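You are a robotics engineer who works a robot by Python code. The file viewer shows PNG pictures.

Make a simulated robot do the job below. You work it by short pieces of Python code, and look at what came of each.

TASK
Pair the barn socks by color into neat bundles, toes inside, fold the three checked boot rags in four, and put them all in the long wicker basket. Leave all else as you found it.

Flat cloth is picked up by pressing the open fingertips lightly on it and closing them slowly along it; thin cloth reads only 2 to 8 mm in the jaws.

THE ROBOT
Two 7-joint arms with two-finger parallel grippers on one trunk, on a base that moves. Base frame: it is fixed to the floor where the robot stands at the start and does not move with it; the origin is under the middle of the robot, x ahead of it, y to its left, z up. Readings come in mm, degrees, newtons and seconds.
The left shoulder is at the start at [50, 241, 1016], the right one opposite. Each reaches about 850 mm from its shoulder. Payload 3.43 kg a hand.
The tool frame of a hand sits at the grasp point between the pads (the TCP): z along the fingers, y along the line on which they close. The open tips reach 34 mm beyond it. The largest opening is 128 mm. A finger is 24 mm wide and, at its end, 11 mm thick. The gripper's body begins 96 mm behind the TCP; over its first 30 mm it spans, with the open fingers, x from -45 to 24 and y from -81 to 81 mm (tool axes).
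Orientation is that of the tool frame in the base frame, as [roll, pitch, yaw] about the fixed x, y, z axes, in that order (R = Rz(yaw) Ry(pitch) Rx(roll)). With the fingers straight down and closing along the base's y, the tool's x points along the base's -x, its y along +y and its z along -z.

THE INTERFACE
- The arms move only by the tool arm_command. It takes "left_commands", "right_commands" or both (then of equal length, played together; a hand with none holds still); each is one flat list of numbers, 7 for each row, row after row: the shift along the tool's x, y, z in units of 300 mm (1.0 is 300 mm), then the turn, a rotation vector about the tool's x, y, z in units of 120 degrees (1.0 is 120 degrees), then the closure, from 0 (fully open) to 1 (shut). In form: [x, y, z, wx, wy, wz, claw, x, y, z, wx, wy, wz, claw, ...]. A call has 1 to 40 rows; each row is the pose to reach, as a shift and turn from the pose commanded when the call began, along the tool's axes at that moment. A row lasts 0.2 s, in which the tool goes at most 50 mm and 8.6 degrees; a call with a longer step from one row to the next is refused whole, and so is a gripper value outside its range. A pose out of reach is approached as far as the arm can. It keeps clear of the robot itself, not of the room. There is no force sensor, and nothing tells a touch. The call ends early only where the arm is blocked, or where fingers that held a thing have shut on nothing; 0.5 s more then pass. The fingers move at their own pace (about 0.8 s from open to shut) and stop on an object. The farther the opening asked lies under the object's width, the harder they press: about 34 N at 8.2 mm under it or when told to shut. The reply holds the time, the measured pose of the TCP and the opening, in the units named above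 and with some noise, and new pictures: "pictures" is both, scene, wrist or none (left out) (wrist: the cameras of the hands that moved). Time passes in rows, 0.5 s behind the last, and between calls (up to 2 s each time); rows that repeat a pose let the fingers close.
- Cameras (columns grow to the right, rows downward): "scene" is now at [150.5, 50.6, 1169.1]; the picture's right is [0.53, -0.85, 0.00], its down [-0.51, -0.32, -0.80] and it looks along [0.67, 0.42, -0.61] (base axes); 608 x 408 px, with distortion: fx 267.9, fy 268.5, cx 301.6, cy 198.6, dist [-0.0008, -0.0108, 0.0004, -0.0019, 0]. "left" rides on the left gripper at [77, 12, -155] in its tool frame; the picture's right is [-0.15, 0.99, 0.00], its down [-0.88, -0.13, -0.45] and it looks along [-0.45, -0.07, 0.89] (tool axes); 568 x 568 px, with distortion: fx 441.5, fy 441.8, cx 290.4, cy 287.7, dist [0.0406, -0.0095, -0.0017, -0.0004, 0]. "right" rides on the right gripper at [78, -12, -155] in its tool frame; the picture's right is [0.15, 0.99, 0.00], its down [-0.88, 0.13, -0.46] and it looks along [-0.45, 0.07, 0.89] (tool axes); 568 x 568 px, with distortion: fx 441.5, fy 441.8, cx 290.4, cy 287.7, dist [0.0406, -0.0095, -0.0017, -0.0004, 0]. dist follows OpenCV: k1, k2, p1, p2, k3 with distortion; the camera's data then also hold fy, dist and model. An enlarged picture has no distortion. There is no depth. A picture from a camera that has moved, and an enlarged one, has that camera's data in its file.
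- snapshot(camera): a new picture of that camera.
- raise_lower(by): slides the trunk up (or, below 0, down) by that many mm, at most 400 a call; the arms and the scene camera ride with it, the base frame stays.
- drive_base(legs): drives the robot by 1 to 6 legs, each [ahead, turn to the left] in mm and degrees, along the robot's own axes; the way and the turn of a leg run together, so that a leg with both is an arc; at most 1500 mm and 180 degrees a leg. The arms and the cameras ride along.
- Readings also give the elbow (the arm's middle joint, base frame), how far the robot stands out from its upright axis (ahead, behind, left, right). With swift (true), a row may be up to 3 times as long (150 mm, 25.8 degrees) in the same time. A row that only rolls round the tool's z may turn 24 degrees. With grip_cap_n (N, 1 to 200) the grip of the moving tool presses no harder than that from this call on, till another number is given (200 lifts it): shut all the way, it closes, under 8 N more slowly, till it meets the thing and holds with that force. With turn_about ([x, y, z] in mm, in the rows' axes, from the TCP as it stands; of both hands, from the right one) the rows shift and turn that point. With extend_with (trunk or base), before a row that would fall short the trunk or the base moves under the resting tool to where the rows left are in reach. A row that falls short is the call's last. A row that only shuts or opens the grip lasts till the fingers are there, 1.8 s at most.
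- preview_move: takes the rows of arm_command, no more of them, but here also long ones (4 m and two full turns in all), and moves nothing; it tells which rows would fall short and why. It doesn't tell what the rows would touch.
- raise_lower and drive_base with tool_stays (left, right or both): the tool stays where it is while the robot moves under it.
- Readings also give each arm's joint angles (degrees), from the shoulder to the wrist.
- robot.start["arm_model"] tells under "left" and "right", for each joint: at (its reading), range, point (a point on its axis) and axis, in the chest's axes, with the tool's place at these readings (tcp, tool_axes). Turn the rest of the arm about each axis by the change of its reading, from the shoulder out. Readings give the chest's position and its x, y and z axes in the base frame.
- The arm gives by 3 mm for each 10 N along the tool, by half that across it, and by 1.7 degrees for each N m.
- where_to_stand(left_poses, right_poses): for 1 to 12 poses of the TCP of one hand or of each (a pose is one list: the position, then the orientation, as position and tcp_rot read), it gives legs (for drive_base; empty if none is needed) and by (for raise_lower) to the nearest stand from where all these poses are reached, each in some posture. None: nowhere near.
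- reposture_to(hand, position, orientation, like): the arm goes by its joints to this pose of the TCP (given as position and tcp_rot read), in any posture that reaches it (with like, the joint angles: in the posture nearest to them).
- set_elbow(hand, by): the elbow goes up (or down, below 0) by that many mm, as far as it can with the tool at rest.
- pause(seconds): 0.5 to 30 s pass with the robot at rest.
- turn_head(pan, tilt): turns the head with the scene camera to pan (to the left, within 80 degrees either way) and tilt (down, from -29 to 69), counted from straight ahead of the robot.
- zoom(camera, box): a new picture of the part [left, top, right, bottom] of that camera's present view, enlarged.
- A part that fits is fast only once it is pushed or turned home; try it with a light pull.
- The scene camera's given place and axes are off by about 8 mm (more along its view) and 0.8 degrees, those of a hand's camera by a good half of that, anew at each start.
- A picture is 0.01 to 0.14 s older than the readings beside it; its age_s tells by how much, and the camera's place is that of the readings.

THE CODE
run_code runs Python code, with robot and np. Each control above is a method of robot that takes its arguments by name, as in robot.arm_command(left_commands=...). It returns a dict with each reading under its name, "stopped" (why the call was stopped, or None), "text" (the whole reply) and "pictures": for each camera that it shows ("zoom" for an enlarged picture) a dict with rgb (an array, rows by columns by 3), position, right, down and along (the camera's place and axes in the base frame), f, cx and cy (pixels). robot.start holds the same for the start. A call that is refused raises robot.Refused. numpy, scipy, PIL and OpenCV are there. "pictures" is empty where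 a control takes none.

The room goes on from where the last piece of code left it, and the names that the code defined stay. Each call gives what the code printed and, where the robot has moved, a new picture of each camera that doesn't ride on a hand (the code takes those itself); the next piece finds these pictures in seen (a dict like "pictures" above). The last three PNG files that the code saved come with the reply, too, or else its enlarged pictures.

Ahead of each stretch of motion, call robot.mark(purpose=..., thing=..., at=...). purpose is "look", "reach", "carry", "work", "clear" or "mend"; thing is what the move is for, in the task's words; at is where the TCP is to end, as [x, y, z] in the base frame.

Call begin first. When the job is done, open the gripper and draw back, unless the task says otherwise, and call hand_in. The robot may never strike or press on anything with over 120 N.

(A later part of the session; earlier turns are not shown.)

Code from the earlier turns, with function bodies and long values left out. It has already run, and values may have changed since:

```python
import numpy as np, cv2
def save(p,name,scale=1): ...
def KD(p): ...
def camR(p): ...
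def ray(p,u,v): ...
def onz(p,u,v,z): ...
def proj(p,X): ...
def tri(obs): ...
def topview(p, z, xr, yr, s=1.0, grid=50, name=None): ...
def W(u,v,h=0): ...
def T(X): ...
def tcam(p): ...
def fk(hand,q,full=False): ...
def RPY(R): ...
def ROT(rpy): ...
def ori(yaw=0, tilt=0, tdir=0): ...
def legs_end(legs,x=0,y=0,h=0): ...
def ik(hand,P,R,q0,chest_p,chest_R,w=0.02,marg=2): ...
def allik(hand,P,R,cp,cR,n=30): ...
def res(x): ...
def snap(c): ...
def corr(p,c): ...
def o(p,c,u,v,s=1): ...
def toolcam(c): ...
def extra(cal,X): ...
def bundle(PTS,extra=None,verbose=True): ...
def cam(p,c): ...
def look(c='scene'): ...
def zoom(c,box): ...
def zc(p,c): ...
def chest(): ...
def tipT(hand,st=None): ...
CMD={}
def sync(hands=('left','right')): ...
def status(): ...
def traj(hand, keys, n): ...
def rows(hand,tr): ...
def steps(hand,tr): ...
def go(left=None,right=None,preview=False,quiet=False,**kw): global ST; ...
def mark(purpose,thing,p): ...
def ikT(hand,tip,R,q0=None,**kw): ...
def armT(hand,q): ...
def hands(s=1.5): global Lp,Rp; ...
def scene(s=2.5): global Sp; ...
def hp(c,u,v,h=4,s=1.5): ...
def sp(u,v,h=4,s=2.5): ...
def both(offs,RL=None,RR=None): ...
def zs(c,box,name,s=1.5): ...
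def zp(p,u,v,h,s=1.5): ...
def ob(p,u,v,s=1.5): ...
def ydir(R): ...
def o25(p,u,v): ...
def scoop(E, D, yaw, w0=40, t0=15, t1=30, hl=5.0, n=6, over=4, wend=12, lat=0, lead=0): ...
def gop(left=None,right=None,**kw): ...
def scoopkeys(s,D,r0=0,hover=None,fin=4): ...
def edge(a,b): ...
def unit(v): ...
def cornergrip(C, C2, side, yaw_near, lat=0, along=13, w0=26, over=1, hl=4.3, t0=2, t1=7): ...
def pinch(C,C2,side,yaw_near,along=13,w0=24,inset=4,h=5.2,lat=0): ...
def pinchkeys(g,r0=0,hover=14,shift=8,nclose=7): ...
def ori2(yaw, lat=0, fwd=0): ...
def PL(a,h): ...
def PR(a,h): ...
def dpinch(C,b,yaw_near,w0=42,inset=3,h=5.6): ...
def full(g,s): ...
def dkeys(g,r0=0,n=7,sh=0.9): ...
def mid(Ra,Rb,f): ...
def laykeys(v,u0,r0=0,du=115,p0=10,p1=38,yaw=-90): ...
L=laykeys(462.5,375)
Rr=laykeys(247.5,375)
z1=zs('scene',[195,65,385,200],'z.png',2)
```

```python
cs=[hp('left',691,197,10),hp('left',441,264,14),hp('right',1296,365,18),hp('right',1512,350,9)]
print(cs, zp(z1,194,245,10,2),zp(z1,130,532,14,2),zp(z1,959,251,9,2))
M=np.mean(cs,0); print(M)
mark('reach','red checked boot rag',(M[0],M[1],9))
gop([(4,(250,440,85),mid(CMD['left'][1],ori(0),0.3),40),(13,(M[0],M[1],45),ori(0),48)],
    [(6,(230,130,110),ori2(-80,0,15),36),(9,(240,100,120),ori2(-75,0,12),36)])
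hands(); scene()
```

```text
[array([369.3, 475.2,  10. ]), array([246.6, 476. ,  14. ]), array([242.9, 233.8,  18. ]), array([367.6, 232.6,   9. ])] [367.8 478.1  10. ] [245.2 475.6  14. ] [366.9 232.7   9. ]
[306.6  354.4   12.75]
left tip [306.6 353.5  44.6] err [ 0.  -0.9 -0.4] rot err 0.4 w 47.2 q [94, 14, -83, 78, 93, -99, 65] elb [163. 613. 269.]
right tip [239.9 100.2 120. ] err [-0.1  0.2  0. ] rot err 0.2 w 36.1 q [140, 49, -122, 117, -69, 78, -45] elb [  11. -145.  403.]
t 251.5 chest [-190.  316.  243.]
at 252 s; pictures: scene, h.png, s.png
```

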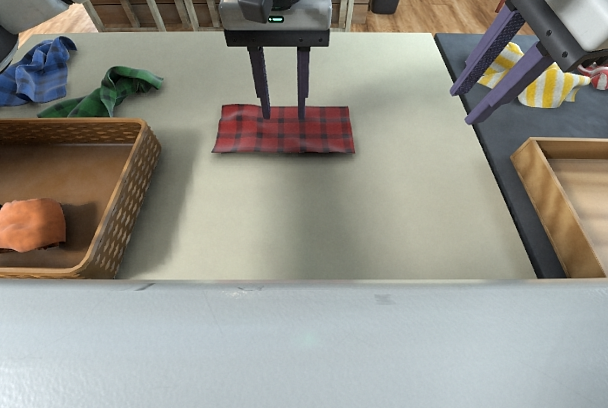

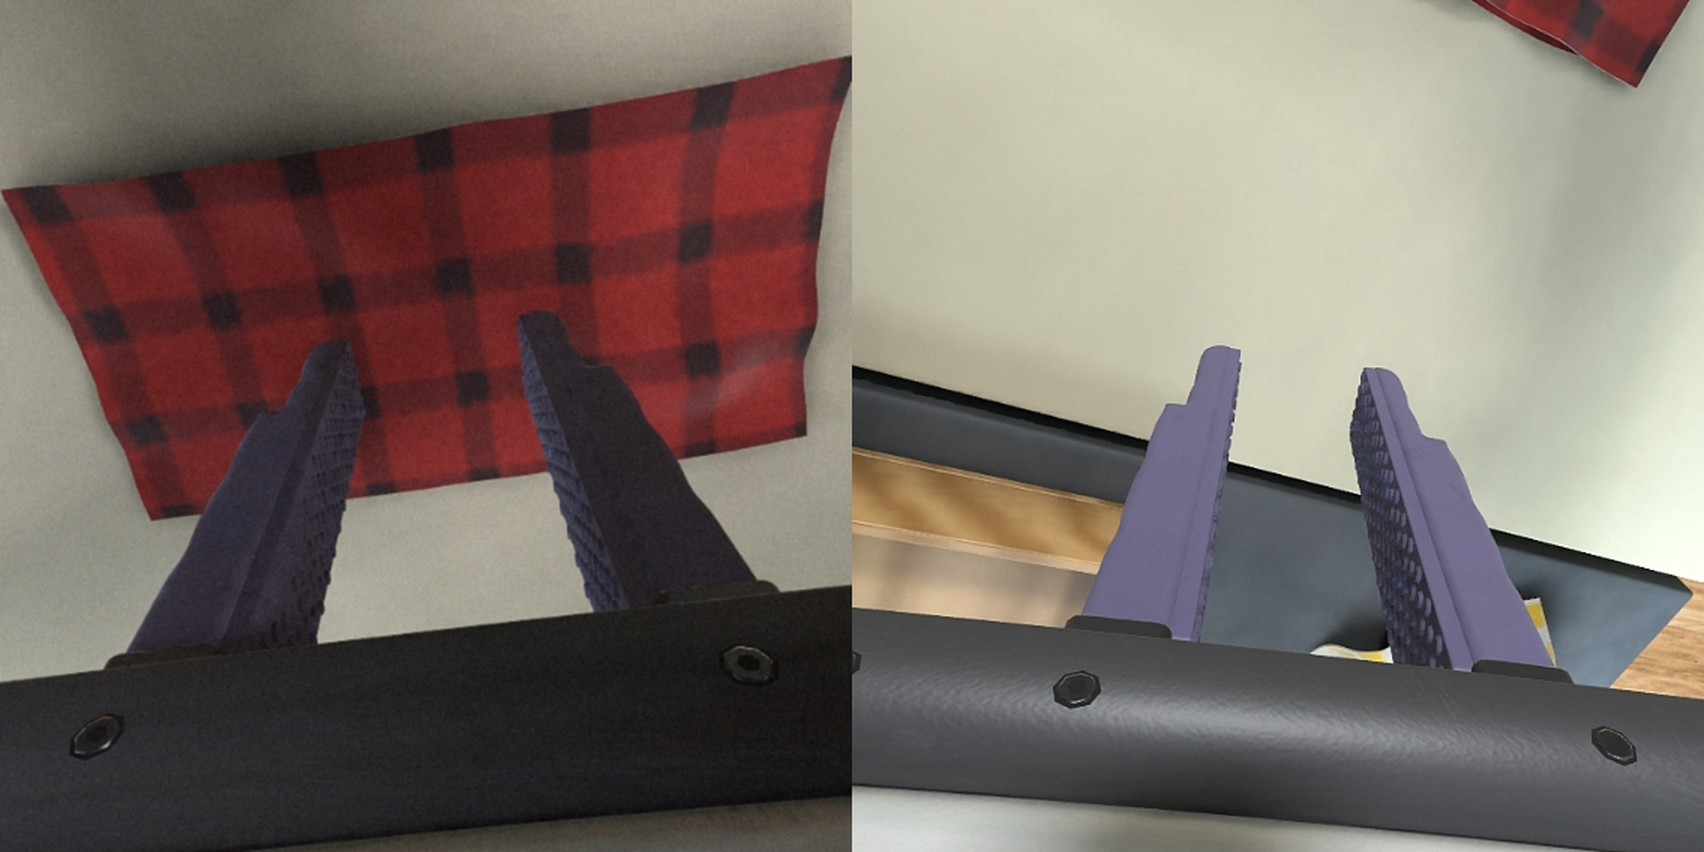

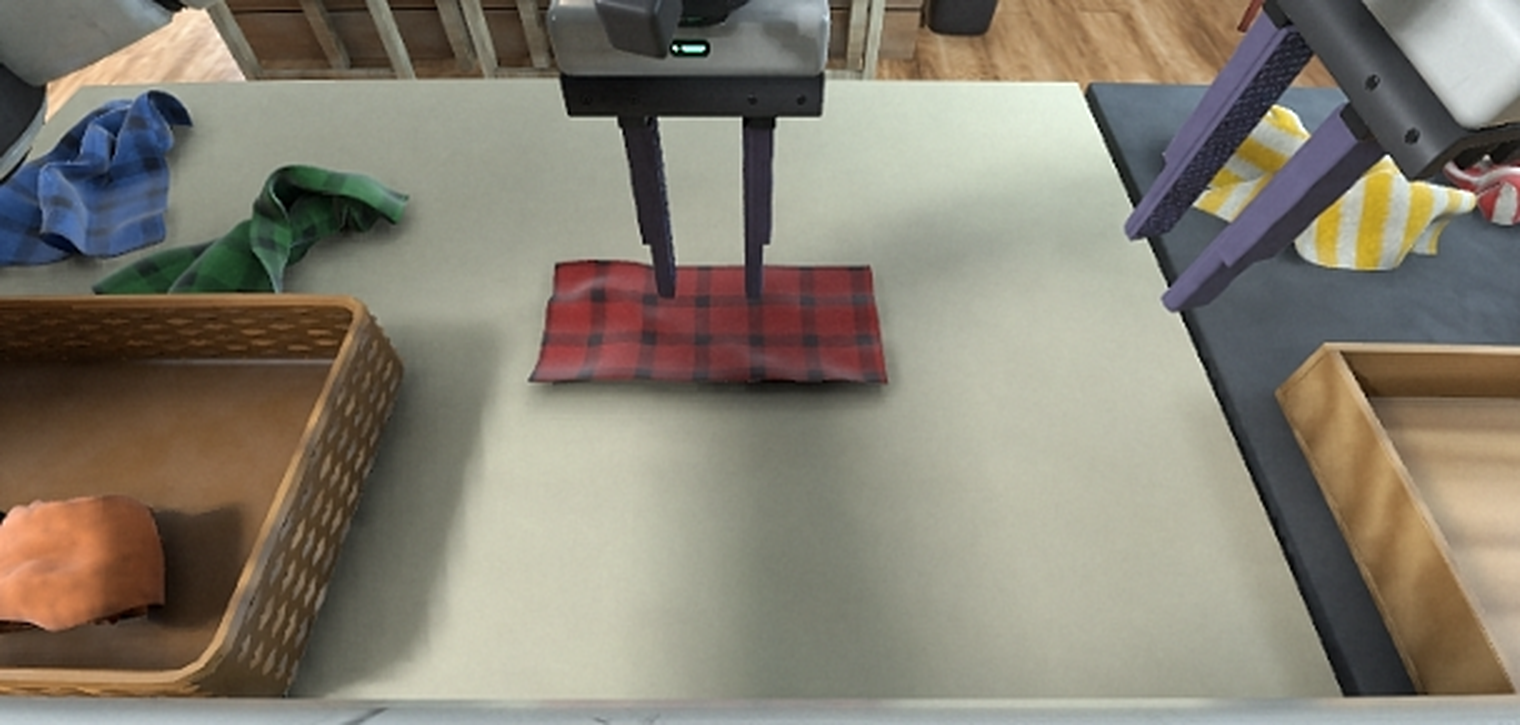

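```python
cs=[hp('left',3,190,17),hp('left',152,519,9),hp('left',806,435,10),hp('left',851,57,15)]
M=np.mean(cs,0); print(cs,M)
mark('reach','red checked boot rag',(M[0],M[1],7))
gop([(3,(M[0],M[1],13),None,56),(4,(M[0],M[1],6.6),None,56),(5,None,None,56),(13,None,None,14),(14,None,None,0),(15,None,None,0),(19,(M[0],M[1]+5,60),None,0)])
hands(); z1=zs('scene',[205,55,375,175],'z.png',2)
```

```text
[array([246.9, 235. ,  17. ]), array([368.2, 233.9,   9. ]), array([365.5, 479.3,  10. ]), array([246.3, 474.2,  15. ])] [306.73 355.6   12.75]
left tip [307.4 360.2  59.8] err [ 0.6 -0.4 -0.2] rot err 0.6 w 5.3 q [96, 14, -83, 78, 94, -100, 65] elb [161. 616. 277.]
right tip [239.9 100.2 120. ] err [-0.1  0.2  0. ] rot err 0.2 w 36.1 q [140, 49, -122, 117, -69, 78, -45] elb [  11. -145.  402.]
t 261.7 chest [-190.  316.  242.]
at 262 s; pictures: scene, h.png, z.png
```

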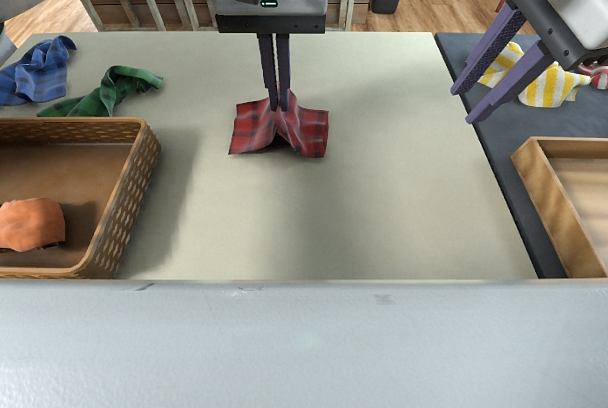

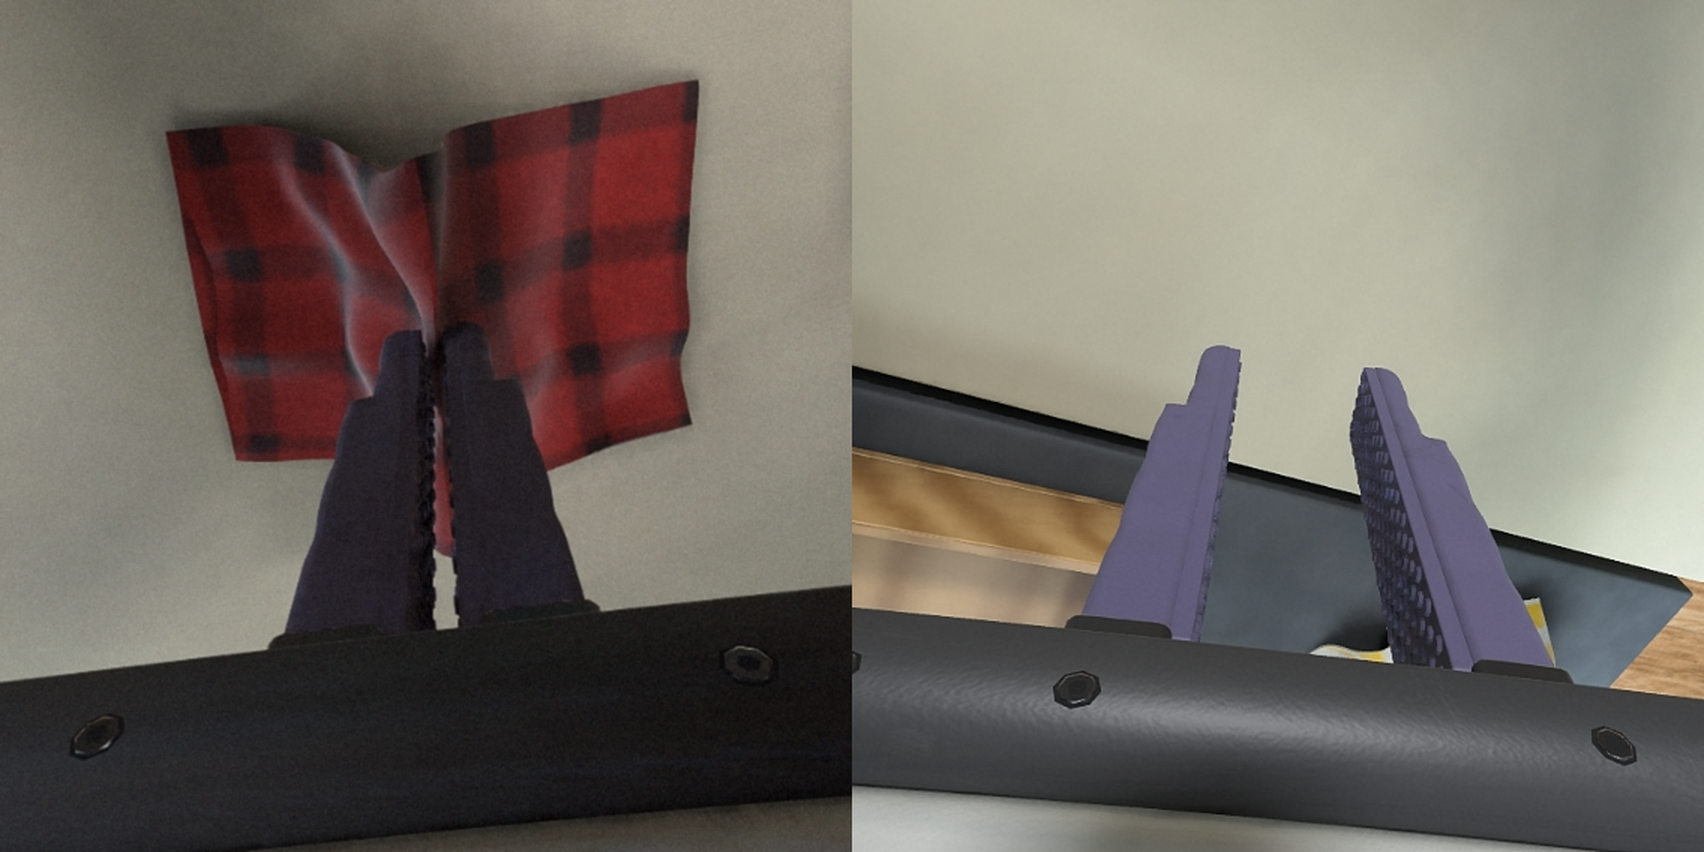

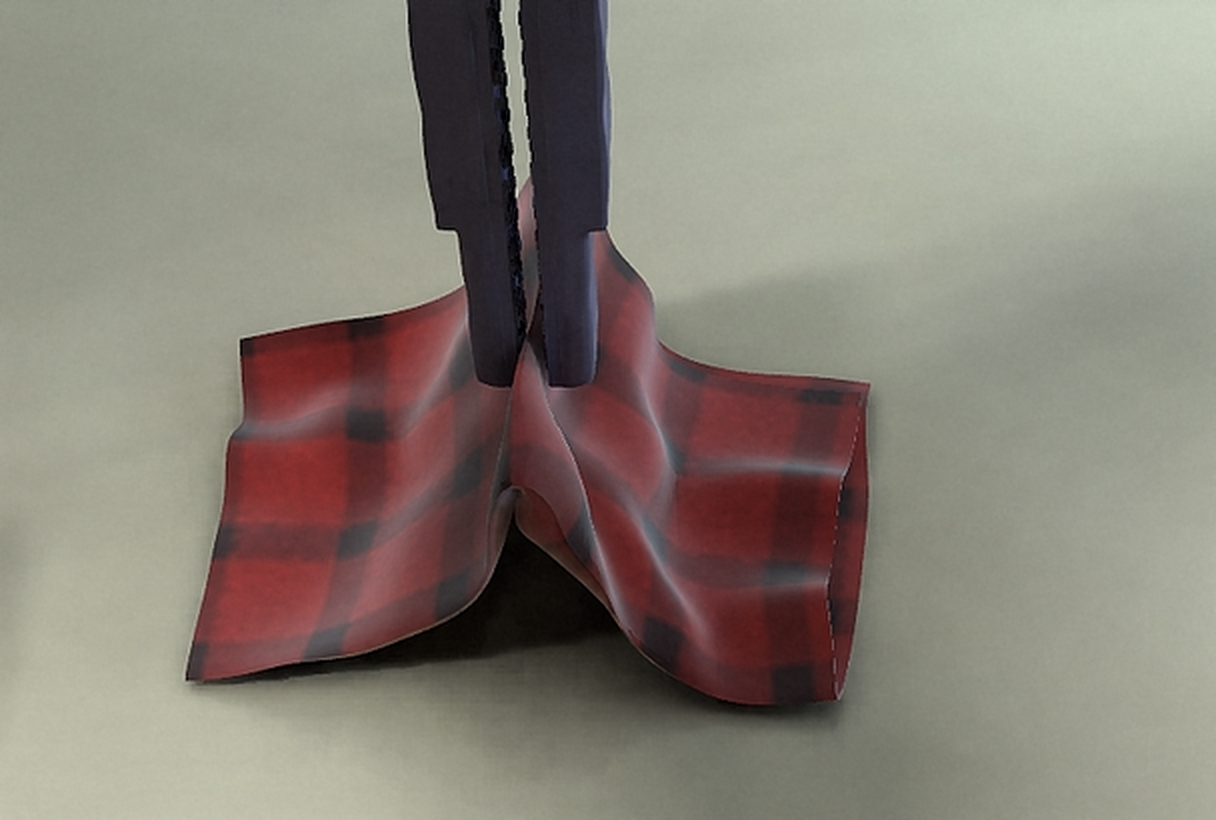

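```python
mark('carry','red checked boot rag',(205,800,180))
gop([(3,(300,385,130),None,0),(6,(270,480,178),None,0),(13,(215,720,182),None,0),(16,(205,800,180),None,0)])
hands(); Sp=look('scene'); save(Sp,'s.png',2)
```

```text
left tip [203.1 798.8 180.5] err [-1.9 -1.2  0.5] rot err 0.3 w 5.3 q [137, 73, -111, 88, 103, -115, 15] elb [-63. 848. 319.]
right tip [240.  100.1 120.2] err [0.  0.1 0.2] rot err 0.2 w 36.1 q [140, 49, -122, 117, -69, 78, -45] elb [  11. -145.  402.]
t 265.3 chest [-190.  316.  243.]
at 266 s; pictures: scene, h.png, s.png
```

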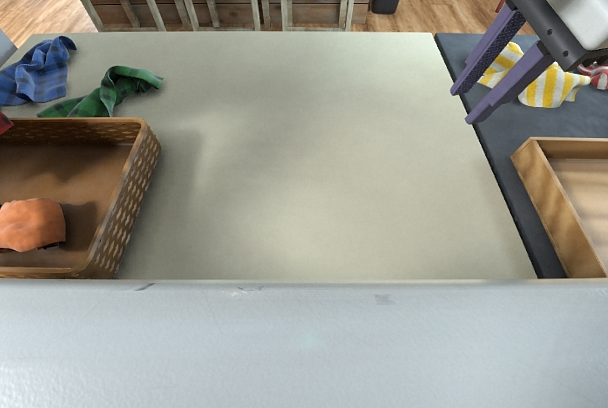

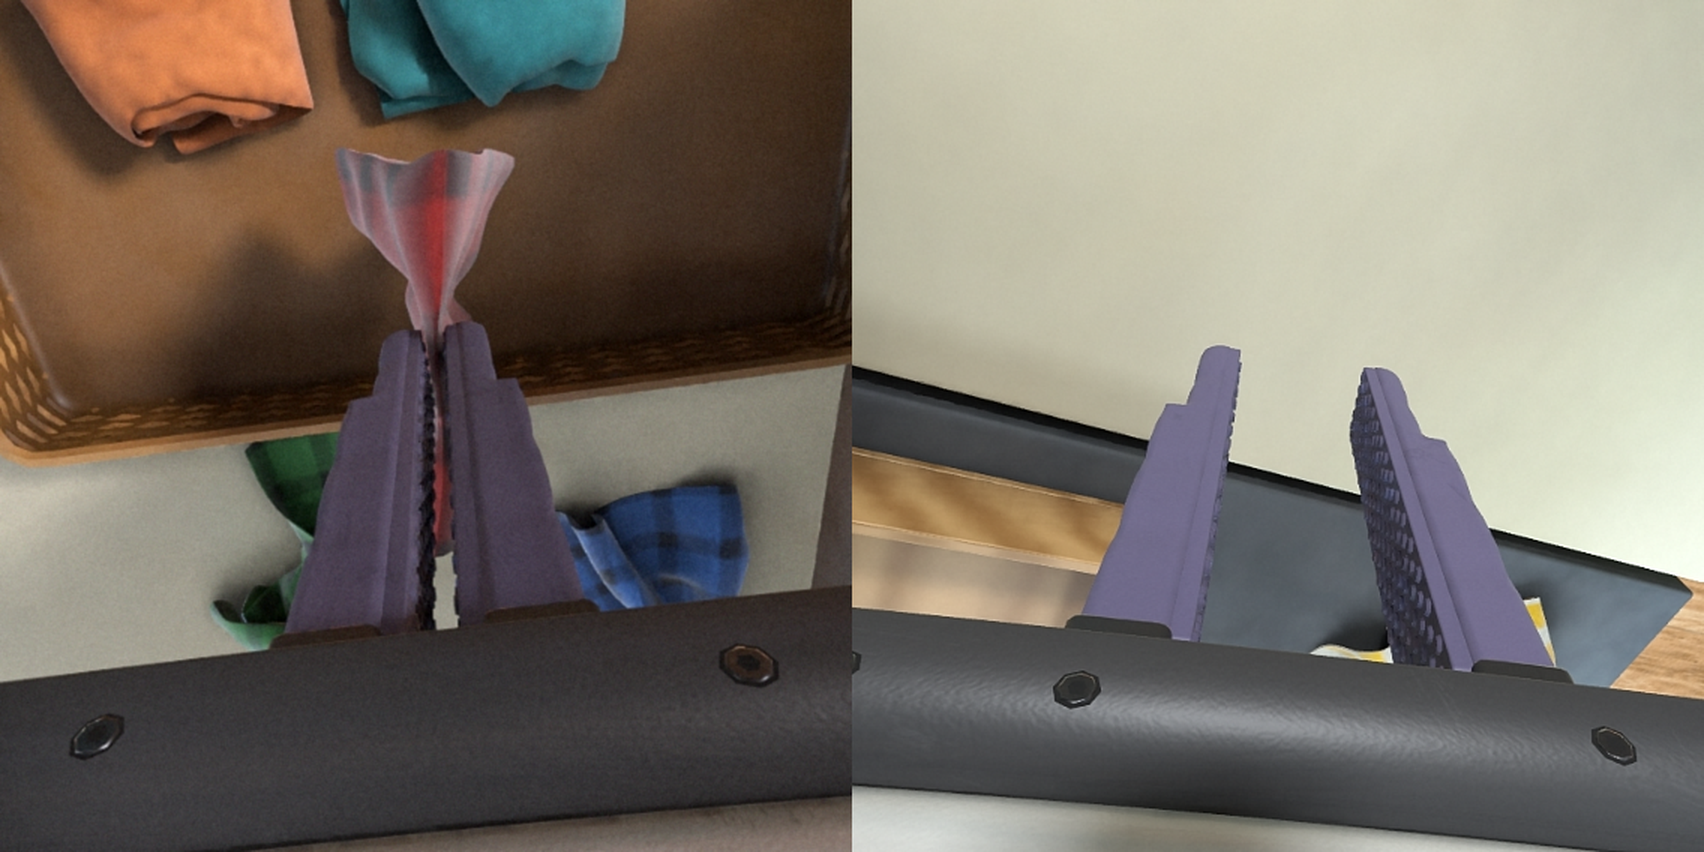

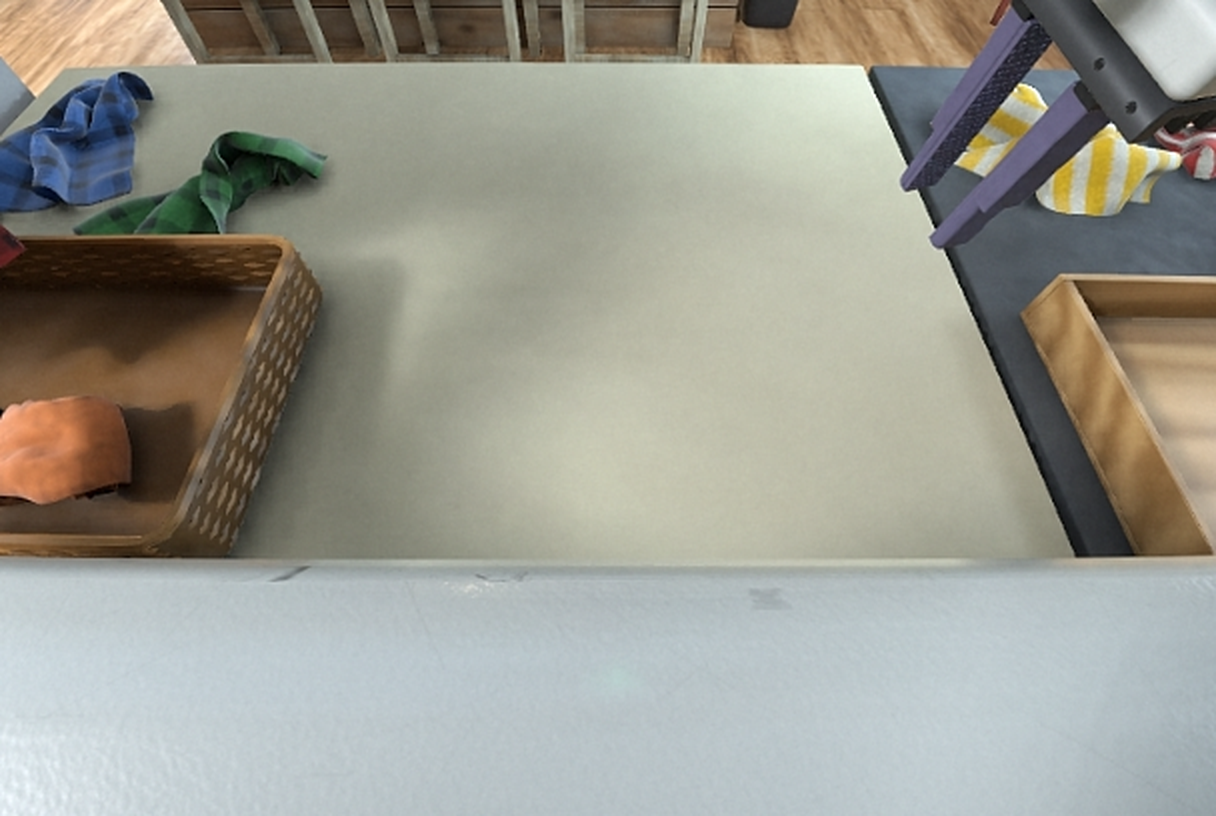

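```python
for n,a in dict(fl_backR=(75,415,12),fl_backL=(828,318,12),fl_mid=(520,352,12),fl_R=(0,270,12),fl_L=(838,200,12),or_end=(180,153,14),or2=(312,108,14),teal=(385,118,14),teal2=(495,105,30),rimback=(600,397,65)).items(): print(n,hp('left',*a))
z2=zs('left',[200,80,380,260],'z2.png',1.5)
```

```text
fl_backR [270.  580.9  12. ]
fl_backL [ 273.1 1002.3   12. ]
fl_mid [267.9 837.1  12. ]
fl_R [186.  575.9  12. ]
fl_L [211.9 998.9  12. ]
or_end [144.5 684.7  14. ]
or2 [134.2 751.   14. ]
teal [142.9 783.7  14. ]
teal2 [144.3 833.8  30. ]
rimback [276.1 869.   65. ]
at 268 s; pictures: z2.png
```

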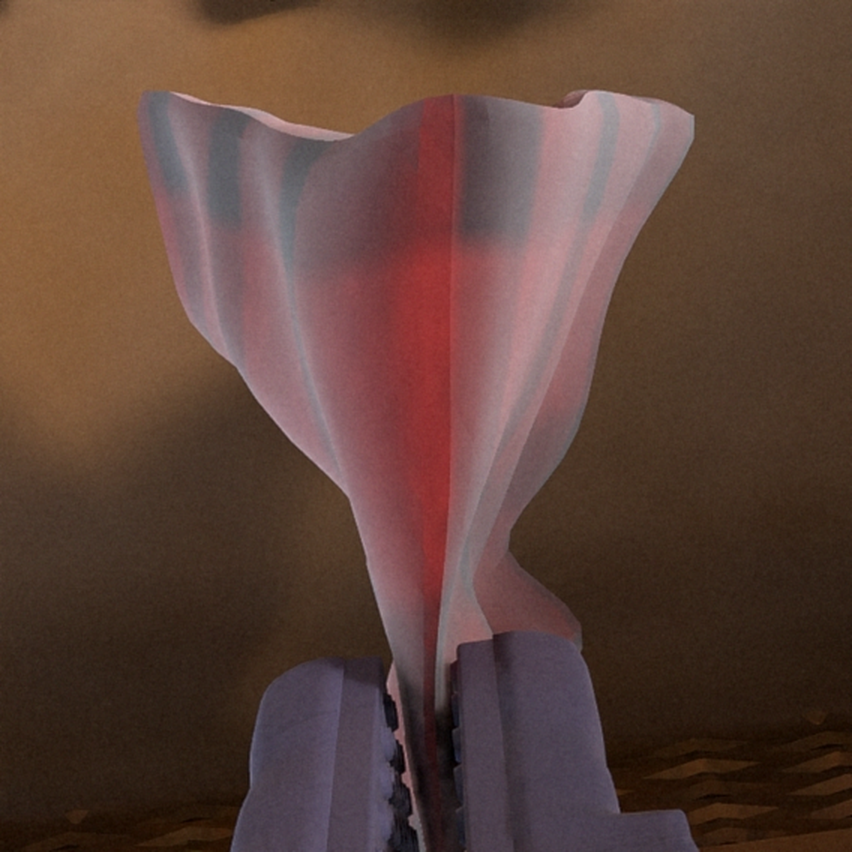

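```python
def basketkeys(u,v0,sg=-1,r0=0,dv=100,t0=14,t1=38,yaw=0):
    # bottom edge lands at v0; hand draws toward sg*v
    o=lambda t: ori(yaw,t,-90*sg)
    return [(r0,(u,v0,150),o(t0),0),(r0+2,(u,v0+sg*2,116),o(t0+4),0),(r0+4,(u,v0+sg*dv*.35,76),o(t0+(t1-t0)*.5),0),(r0+6,(u,v0+sg*dv*.75,43),o(t0+(t1-t0)*.8),0),(r0+8,(u,v0+sg*dv,26),o(t1),0),
            (r0+10,(u,v0+sg*(dv+4),31),None,26),(r0+12,(u,v0+sg*(dv+38),40),None,30),(r0+15,(u,v0+sg*(dv+50),110),o(t1-20),36)]
k=basketkeys(202,965,-1,r0=6)
for kk in (k[0],k[1],k[4]): print(ikT('left',np.array(kk[1],float),kk[2]))
r=go(k,preview=True)
```

```text
(array([ 137.44,   76.21, -117.66,   73.34,   79.93, -109.03,  -10.13]), np.float64(0.00455253936960151))
(array([ 134.61,   79.83, -118.55,   81.53,   76.27, -105.61,   -5.08]), np.float64(0.0032573282137965086))
(array([ 121.71,   74.24, -127.25,  112.76,   63.97, -102.92,   33.93]), np.float64(0.007283406919101314))
{'left': (35.2, 6.7)}
every row is in reach
at 268 s; pictures: scene
```

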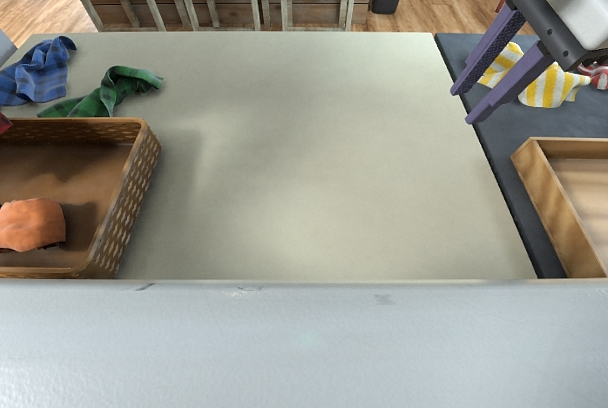

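```python
mark('carry','red checked boot rag',(202,865,26))
gop(k[:5])
hands()
```

```text
left tip [200.1 864.1  27.3] err [-1.9 -0.9  1.3] rot err 0.4 w 5.1 q [123, 74, -128, 113, 64, -103, 35] elb [-53. 853. 286.]
right tip [239.9 100.2 120.2] err [-0.1  0.2  0.2] rot err 0.2 w 36.1 q [140, 49, -122, 117, -69, 78, -45] elb [  11. -145.  402.]
t 271.1 chest [-190.  317.  242.]
at 271 s; pictures: scene, h.png
```

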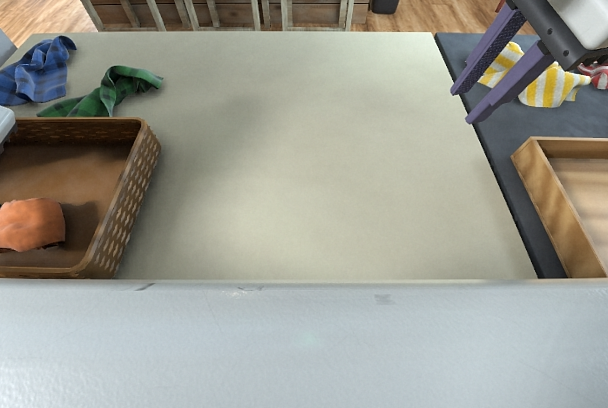

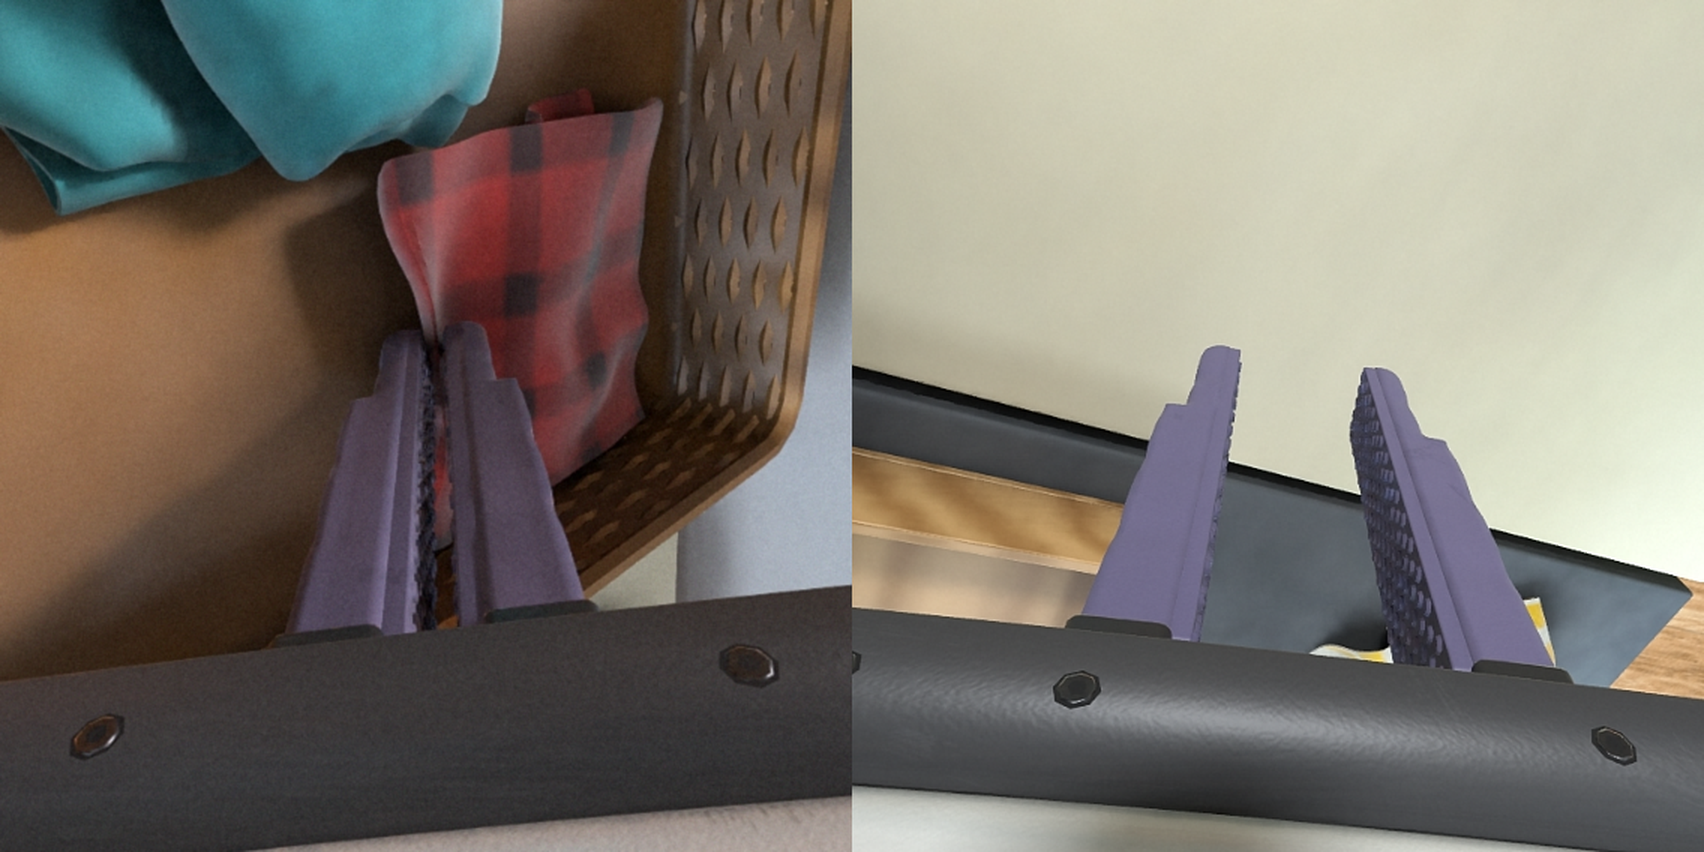

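```python
z2=zs('left',[235,20,465,250],'z2.png',2)
for a in [(590,92,14),(528,112,16),(660,100,22),(382,165,30),(640,415,18)]: print(hp('left',*a))
```

```text
[138.5 948.5  14. ]
[140.4 918.3  16. ]
[144.6 974.1  22. ]
[144.5 854.8  30. ]
[262.1 970.4  18. ]
at 271 s; pictures: z2.png
```

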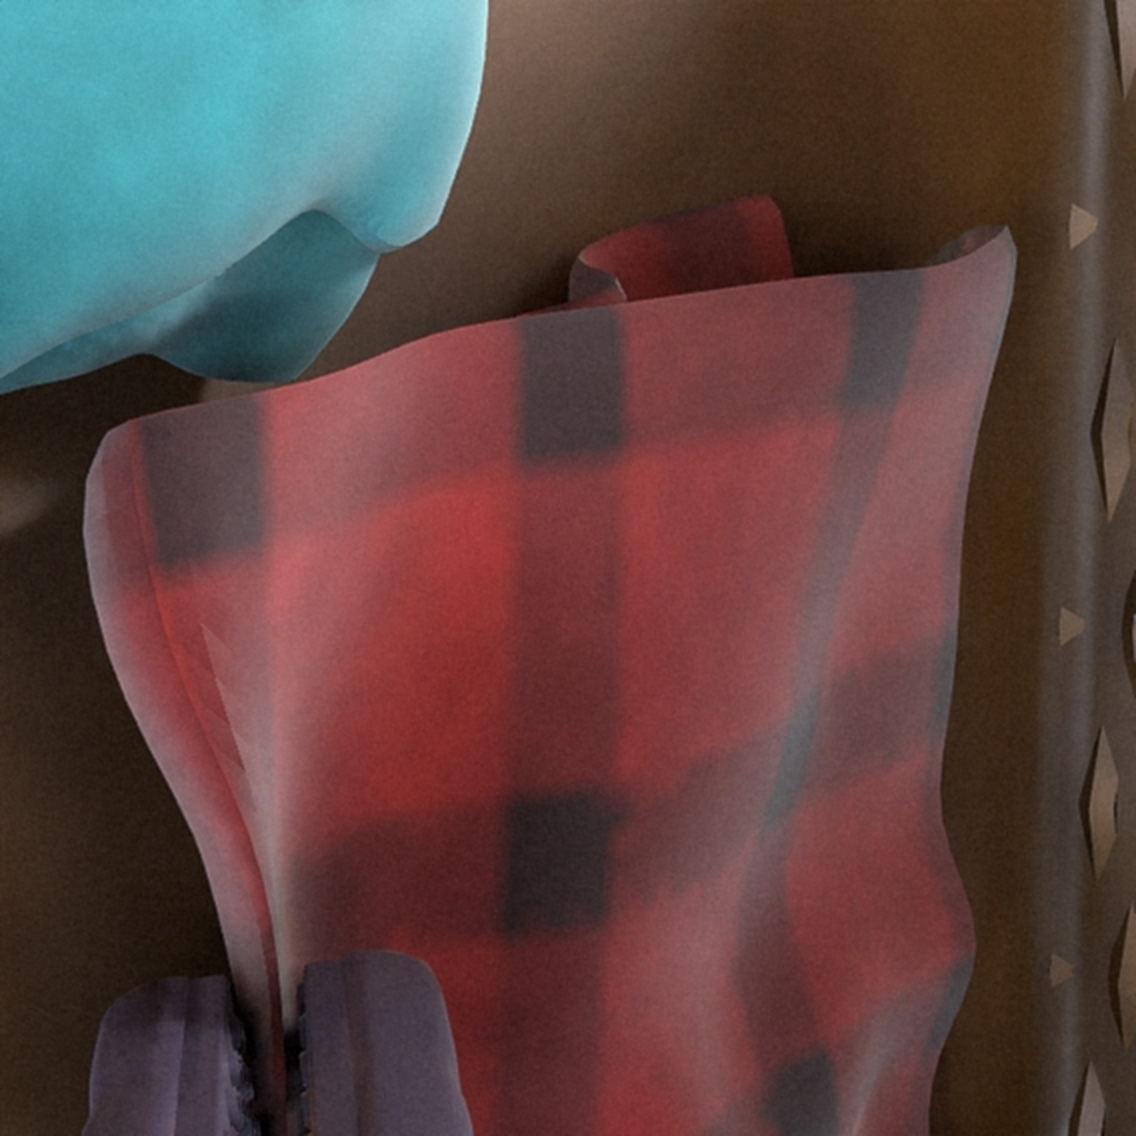

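```python
o=lambda t: ori(0,t,90)
mark('carry','red checked boot rag',(203,843,25))
gop([(3,(203,843,25),o(40),0)],quiet=True)
z2=zs('left',[235,20,465,250],'z2.png',1.5)
mark('clear','red checked boot rag',(203,790,120))
gop([(2,(203,839,30),None,26),(4,(203,806,40),None,30),(8,(205,790,120),o(15),40)])
hands()
```

```text
left tip [203.3 788.6 121.5] err [-1.7 -1.4  1.5] rot err 0.3 w 40.0 q [132, 73, -114, 105, 92, -110, 27] elb [-58. 850. 308.]
right tip [239.9 100.1 120.2] err [-0.1  0.1  0.2] rot err 0.2 w 36.1 q [140, 49, -122, 117, -69, 78, -45] elb [  11. -145.  402.]
t 274.1 chest [-190.  316.  242.]
at 274 s; pictures: scene, z2.png, h.png
```

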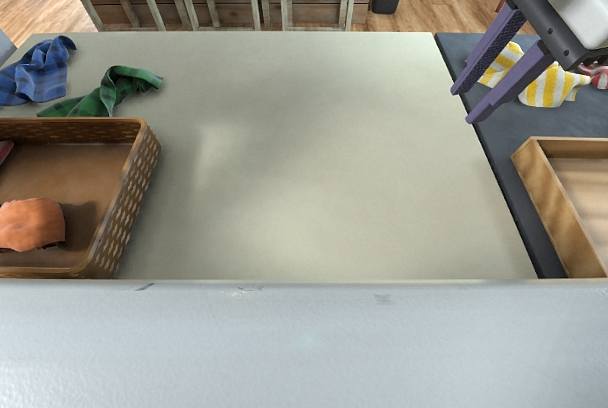

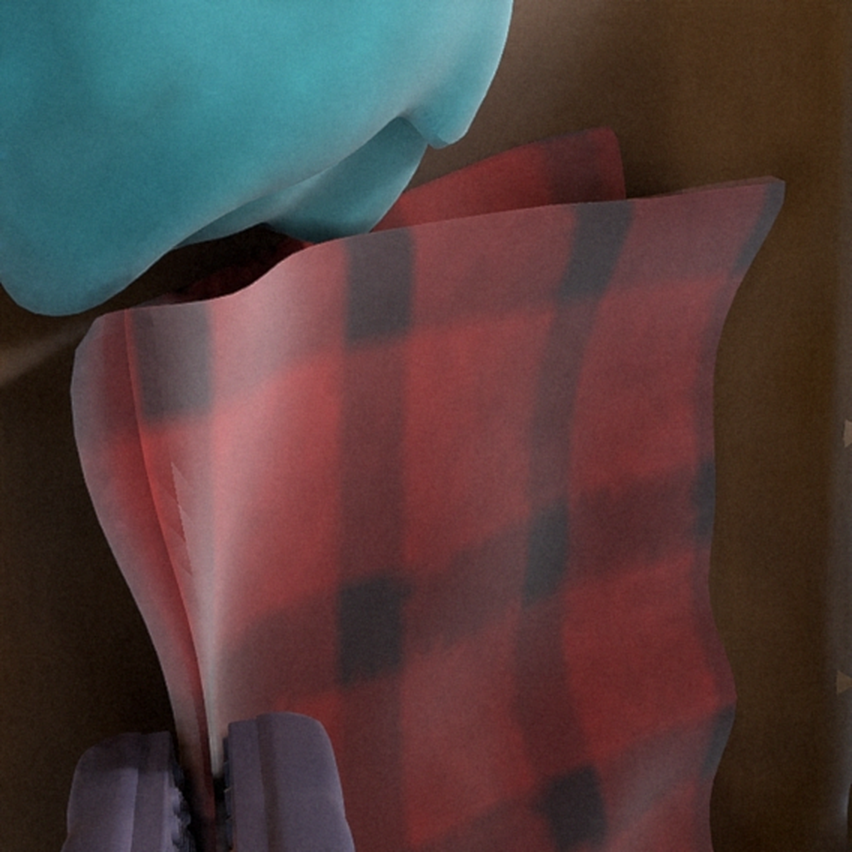

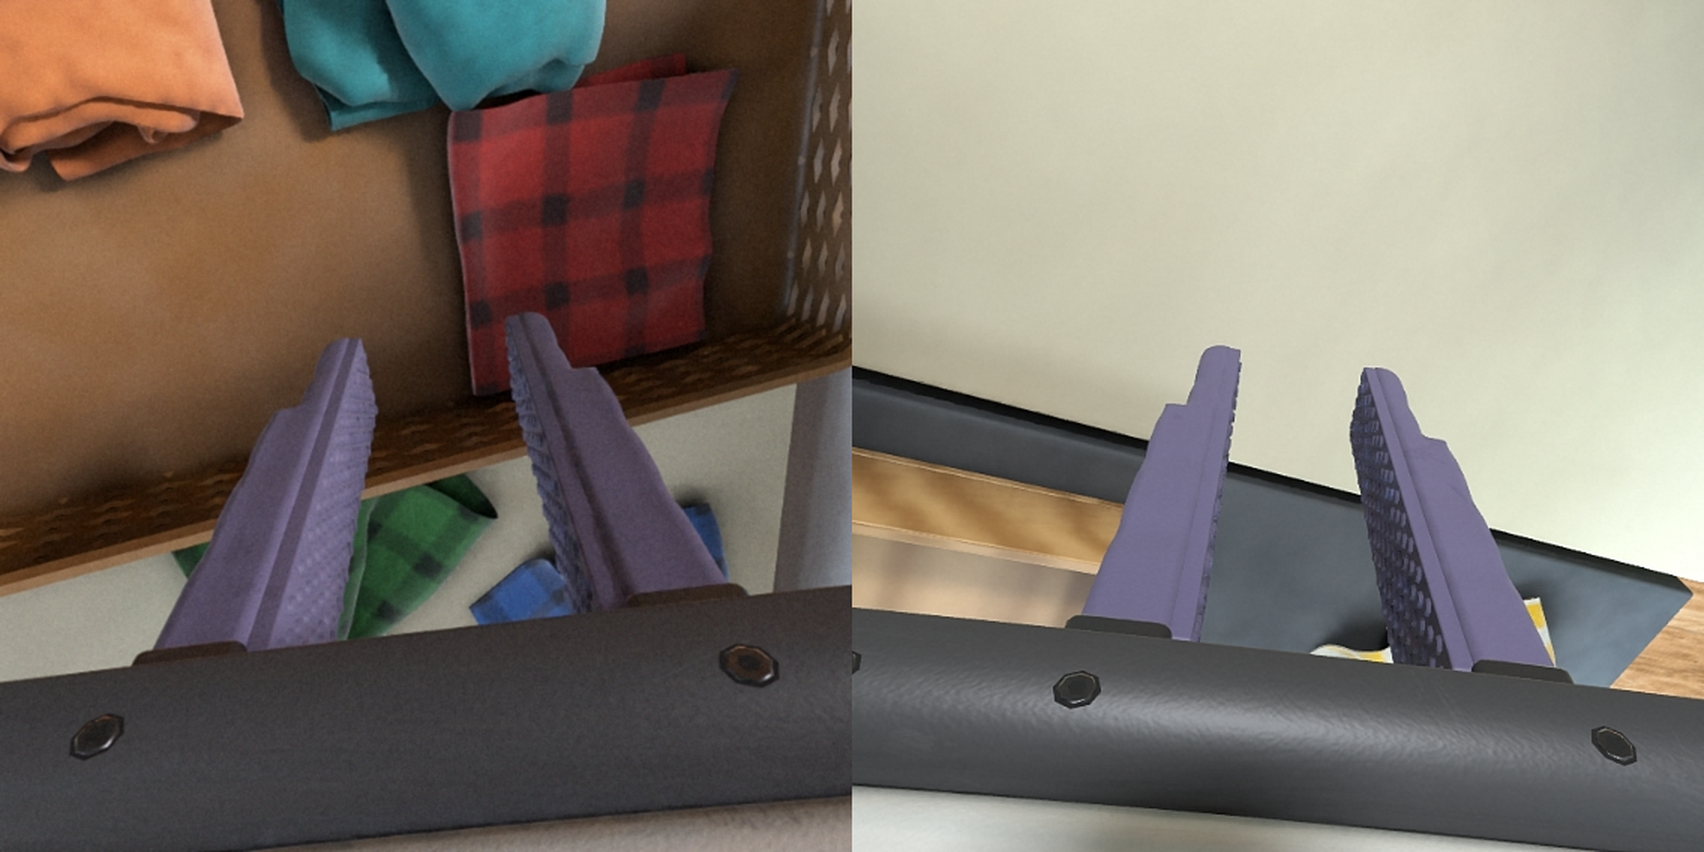

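```python
z2=zs('left',[280,20,530,270],'z2.png',1.5)
for a in [(738,70,24),(685,55,14),(452,113,28),(473,393,24),(704,341,18)]: print(hp('left',*a))
z3=zs('scene',[20,45,190,130],'z3.png',2)
```

```text
[147.4 954.   24. ]
[138.7 935.9  14. ]
[143.6 829.1  28. ]
[260.3 824.3  24. ]
[266.5 949.2  18. ]
at 274 s; pictures: z2.png, z3.png
```

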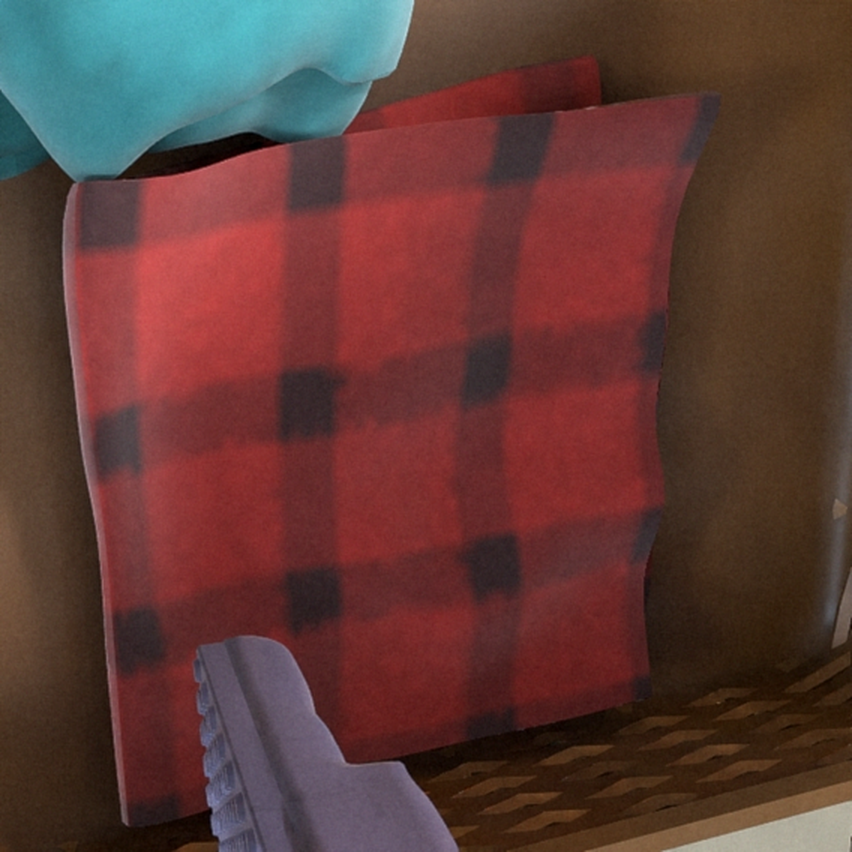

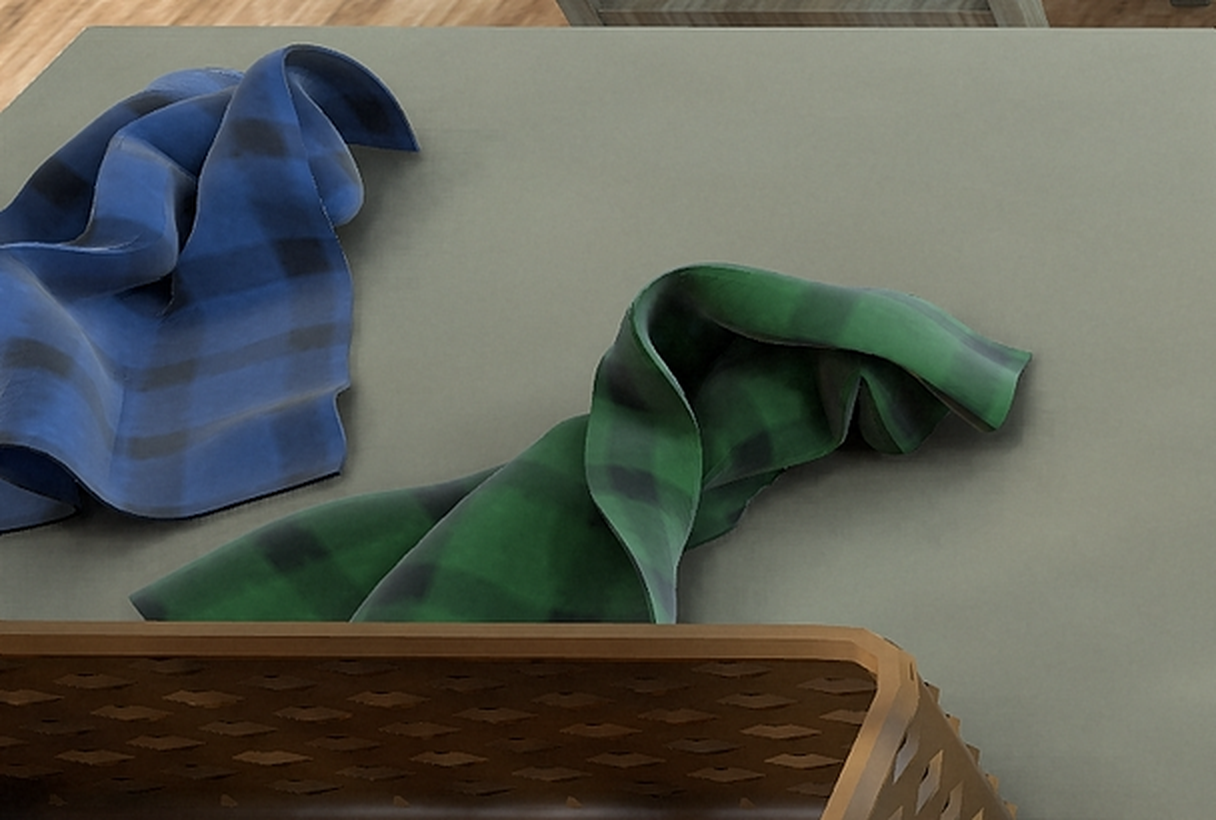

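```python
mark('reach','green checked boot rag',(345,715,150))
gop([(6,(345,715,150),ori(0,8,0),100)])
hands()
im=topview(Lp,10,(270,640),(560,1020),2.4,name='t.png')
```

```text
left tip [343.9 713.5 150.8] err [-1.1 -1.5  0.8] rot err 0.5 w 100.4 q [124, 54, -110, 76, 104, -95, 21] elb [ 25. 797. 349.]
right tip [239.9 100.2 120.2] err [-0.1  0.2  0.2] rot err 0.2 w 36.1 q [140, 49, -122, 117, -69, 78, -45] elb [  11. -145.  402.]
t 276.0 chest [-190.  316.  242.]
at 276 s; pictures: scene, h.png, t.png
```

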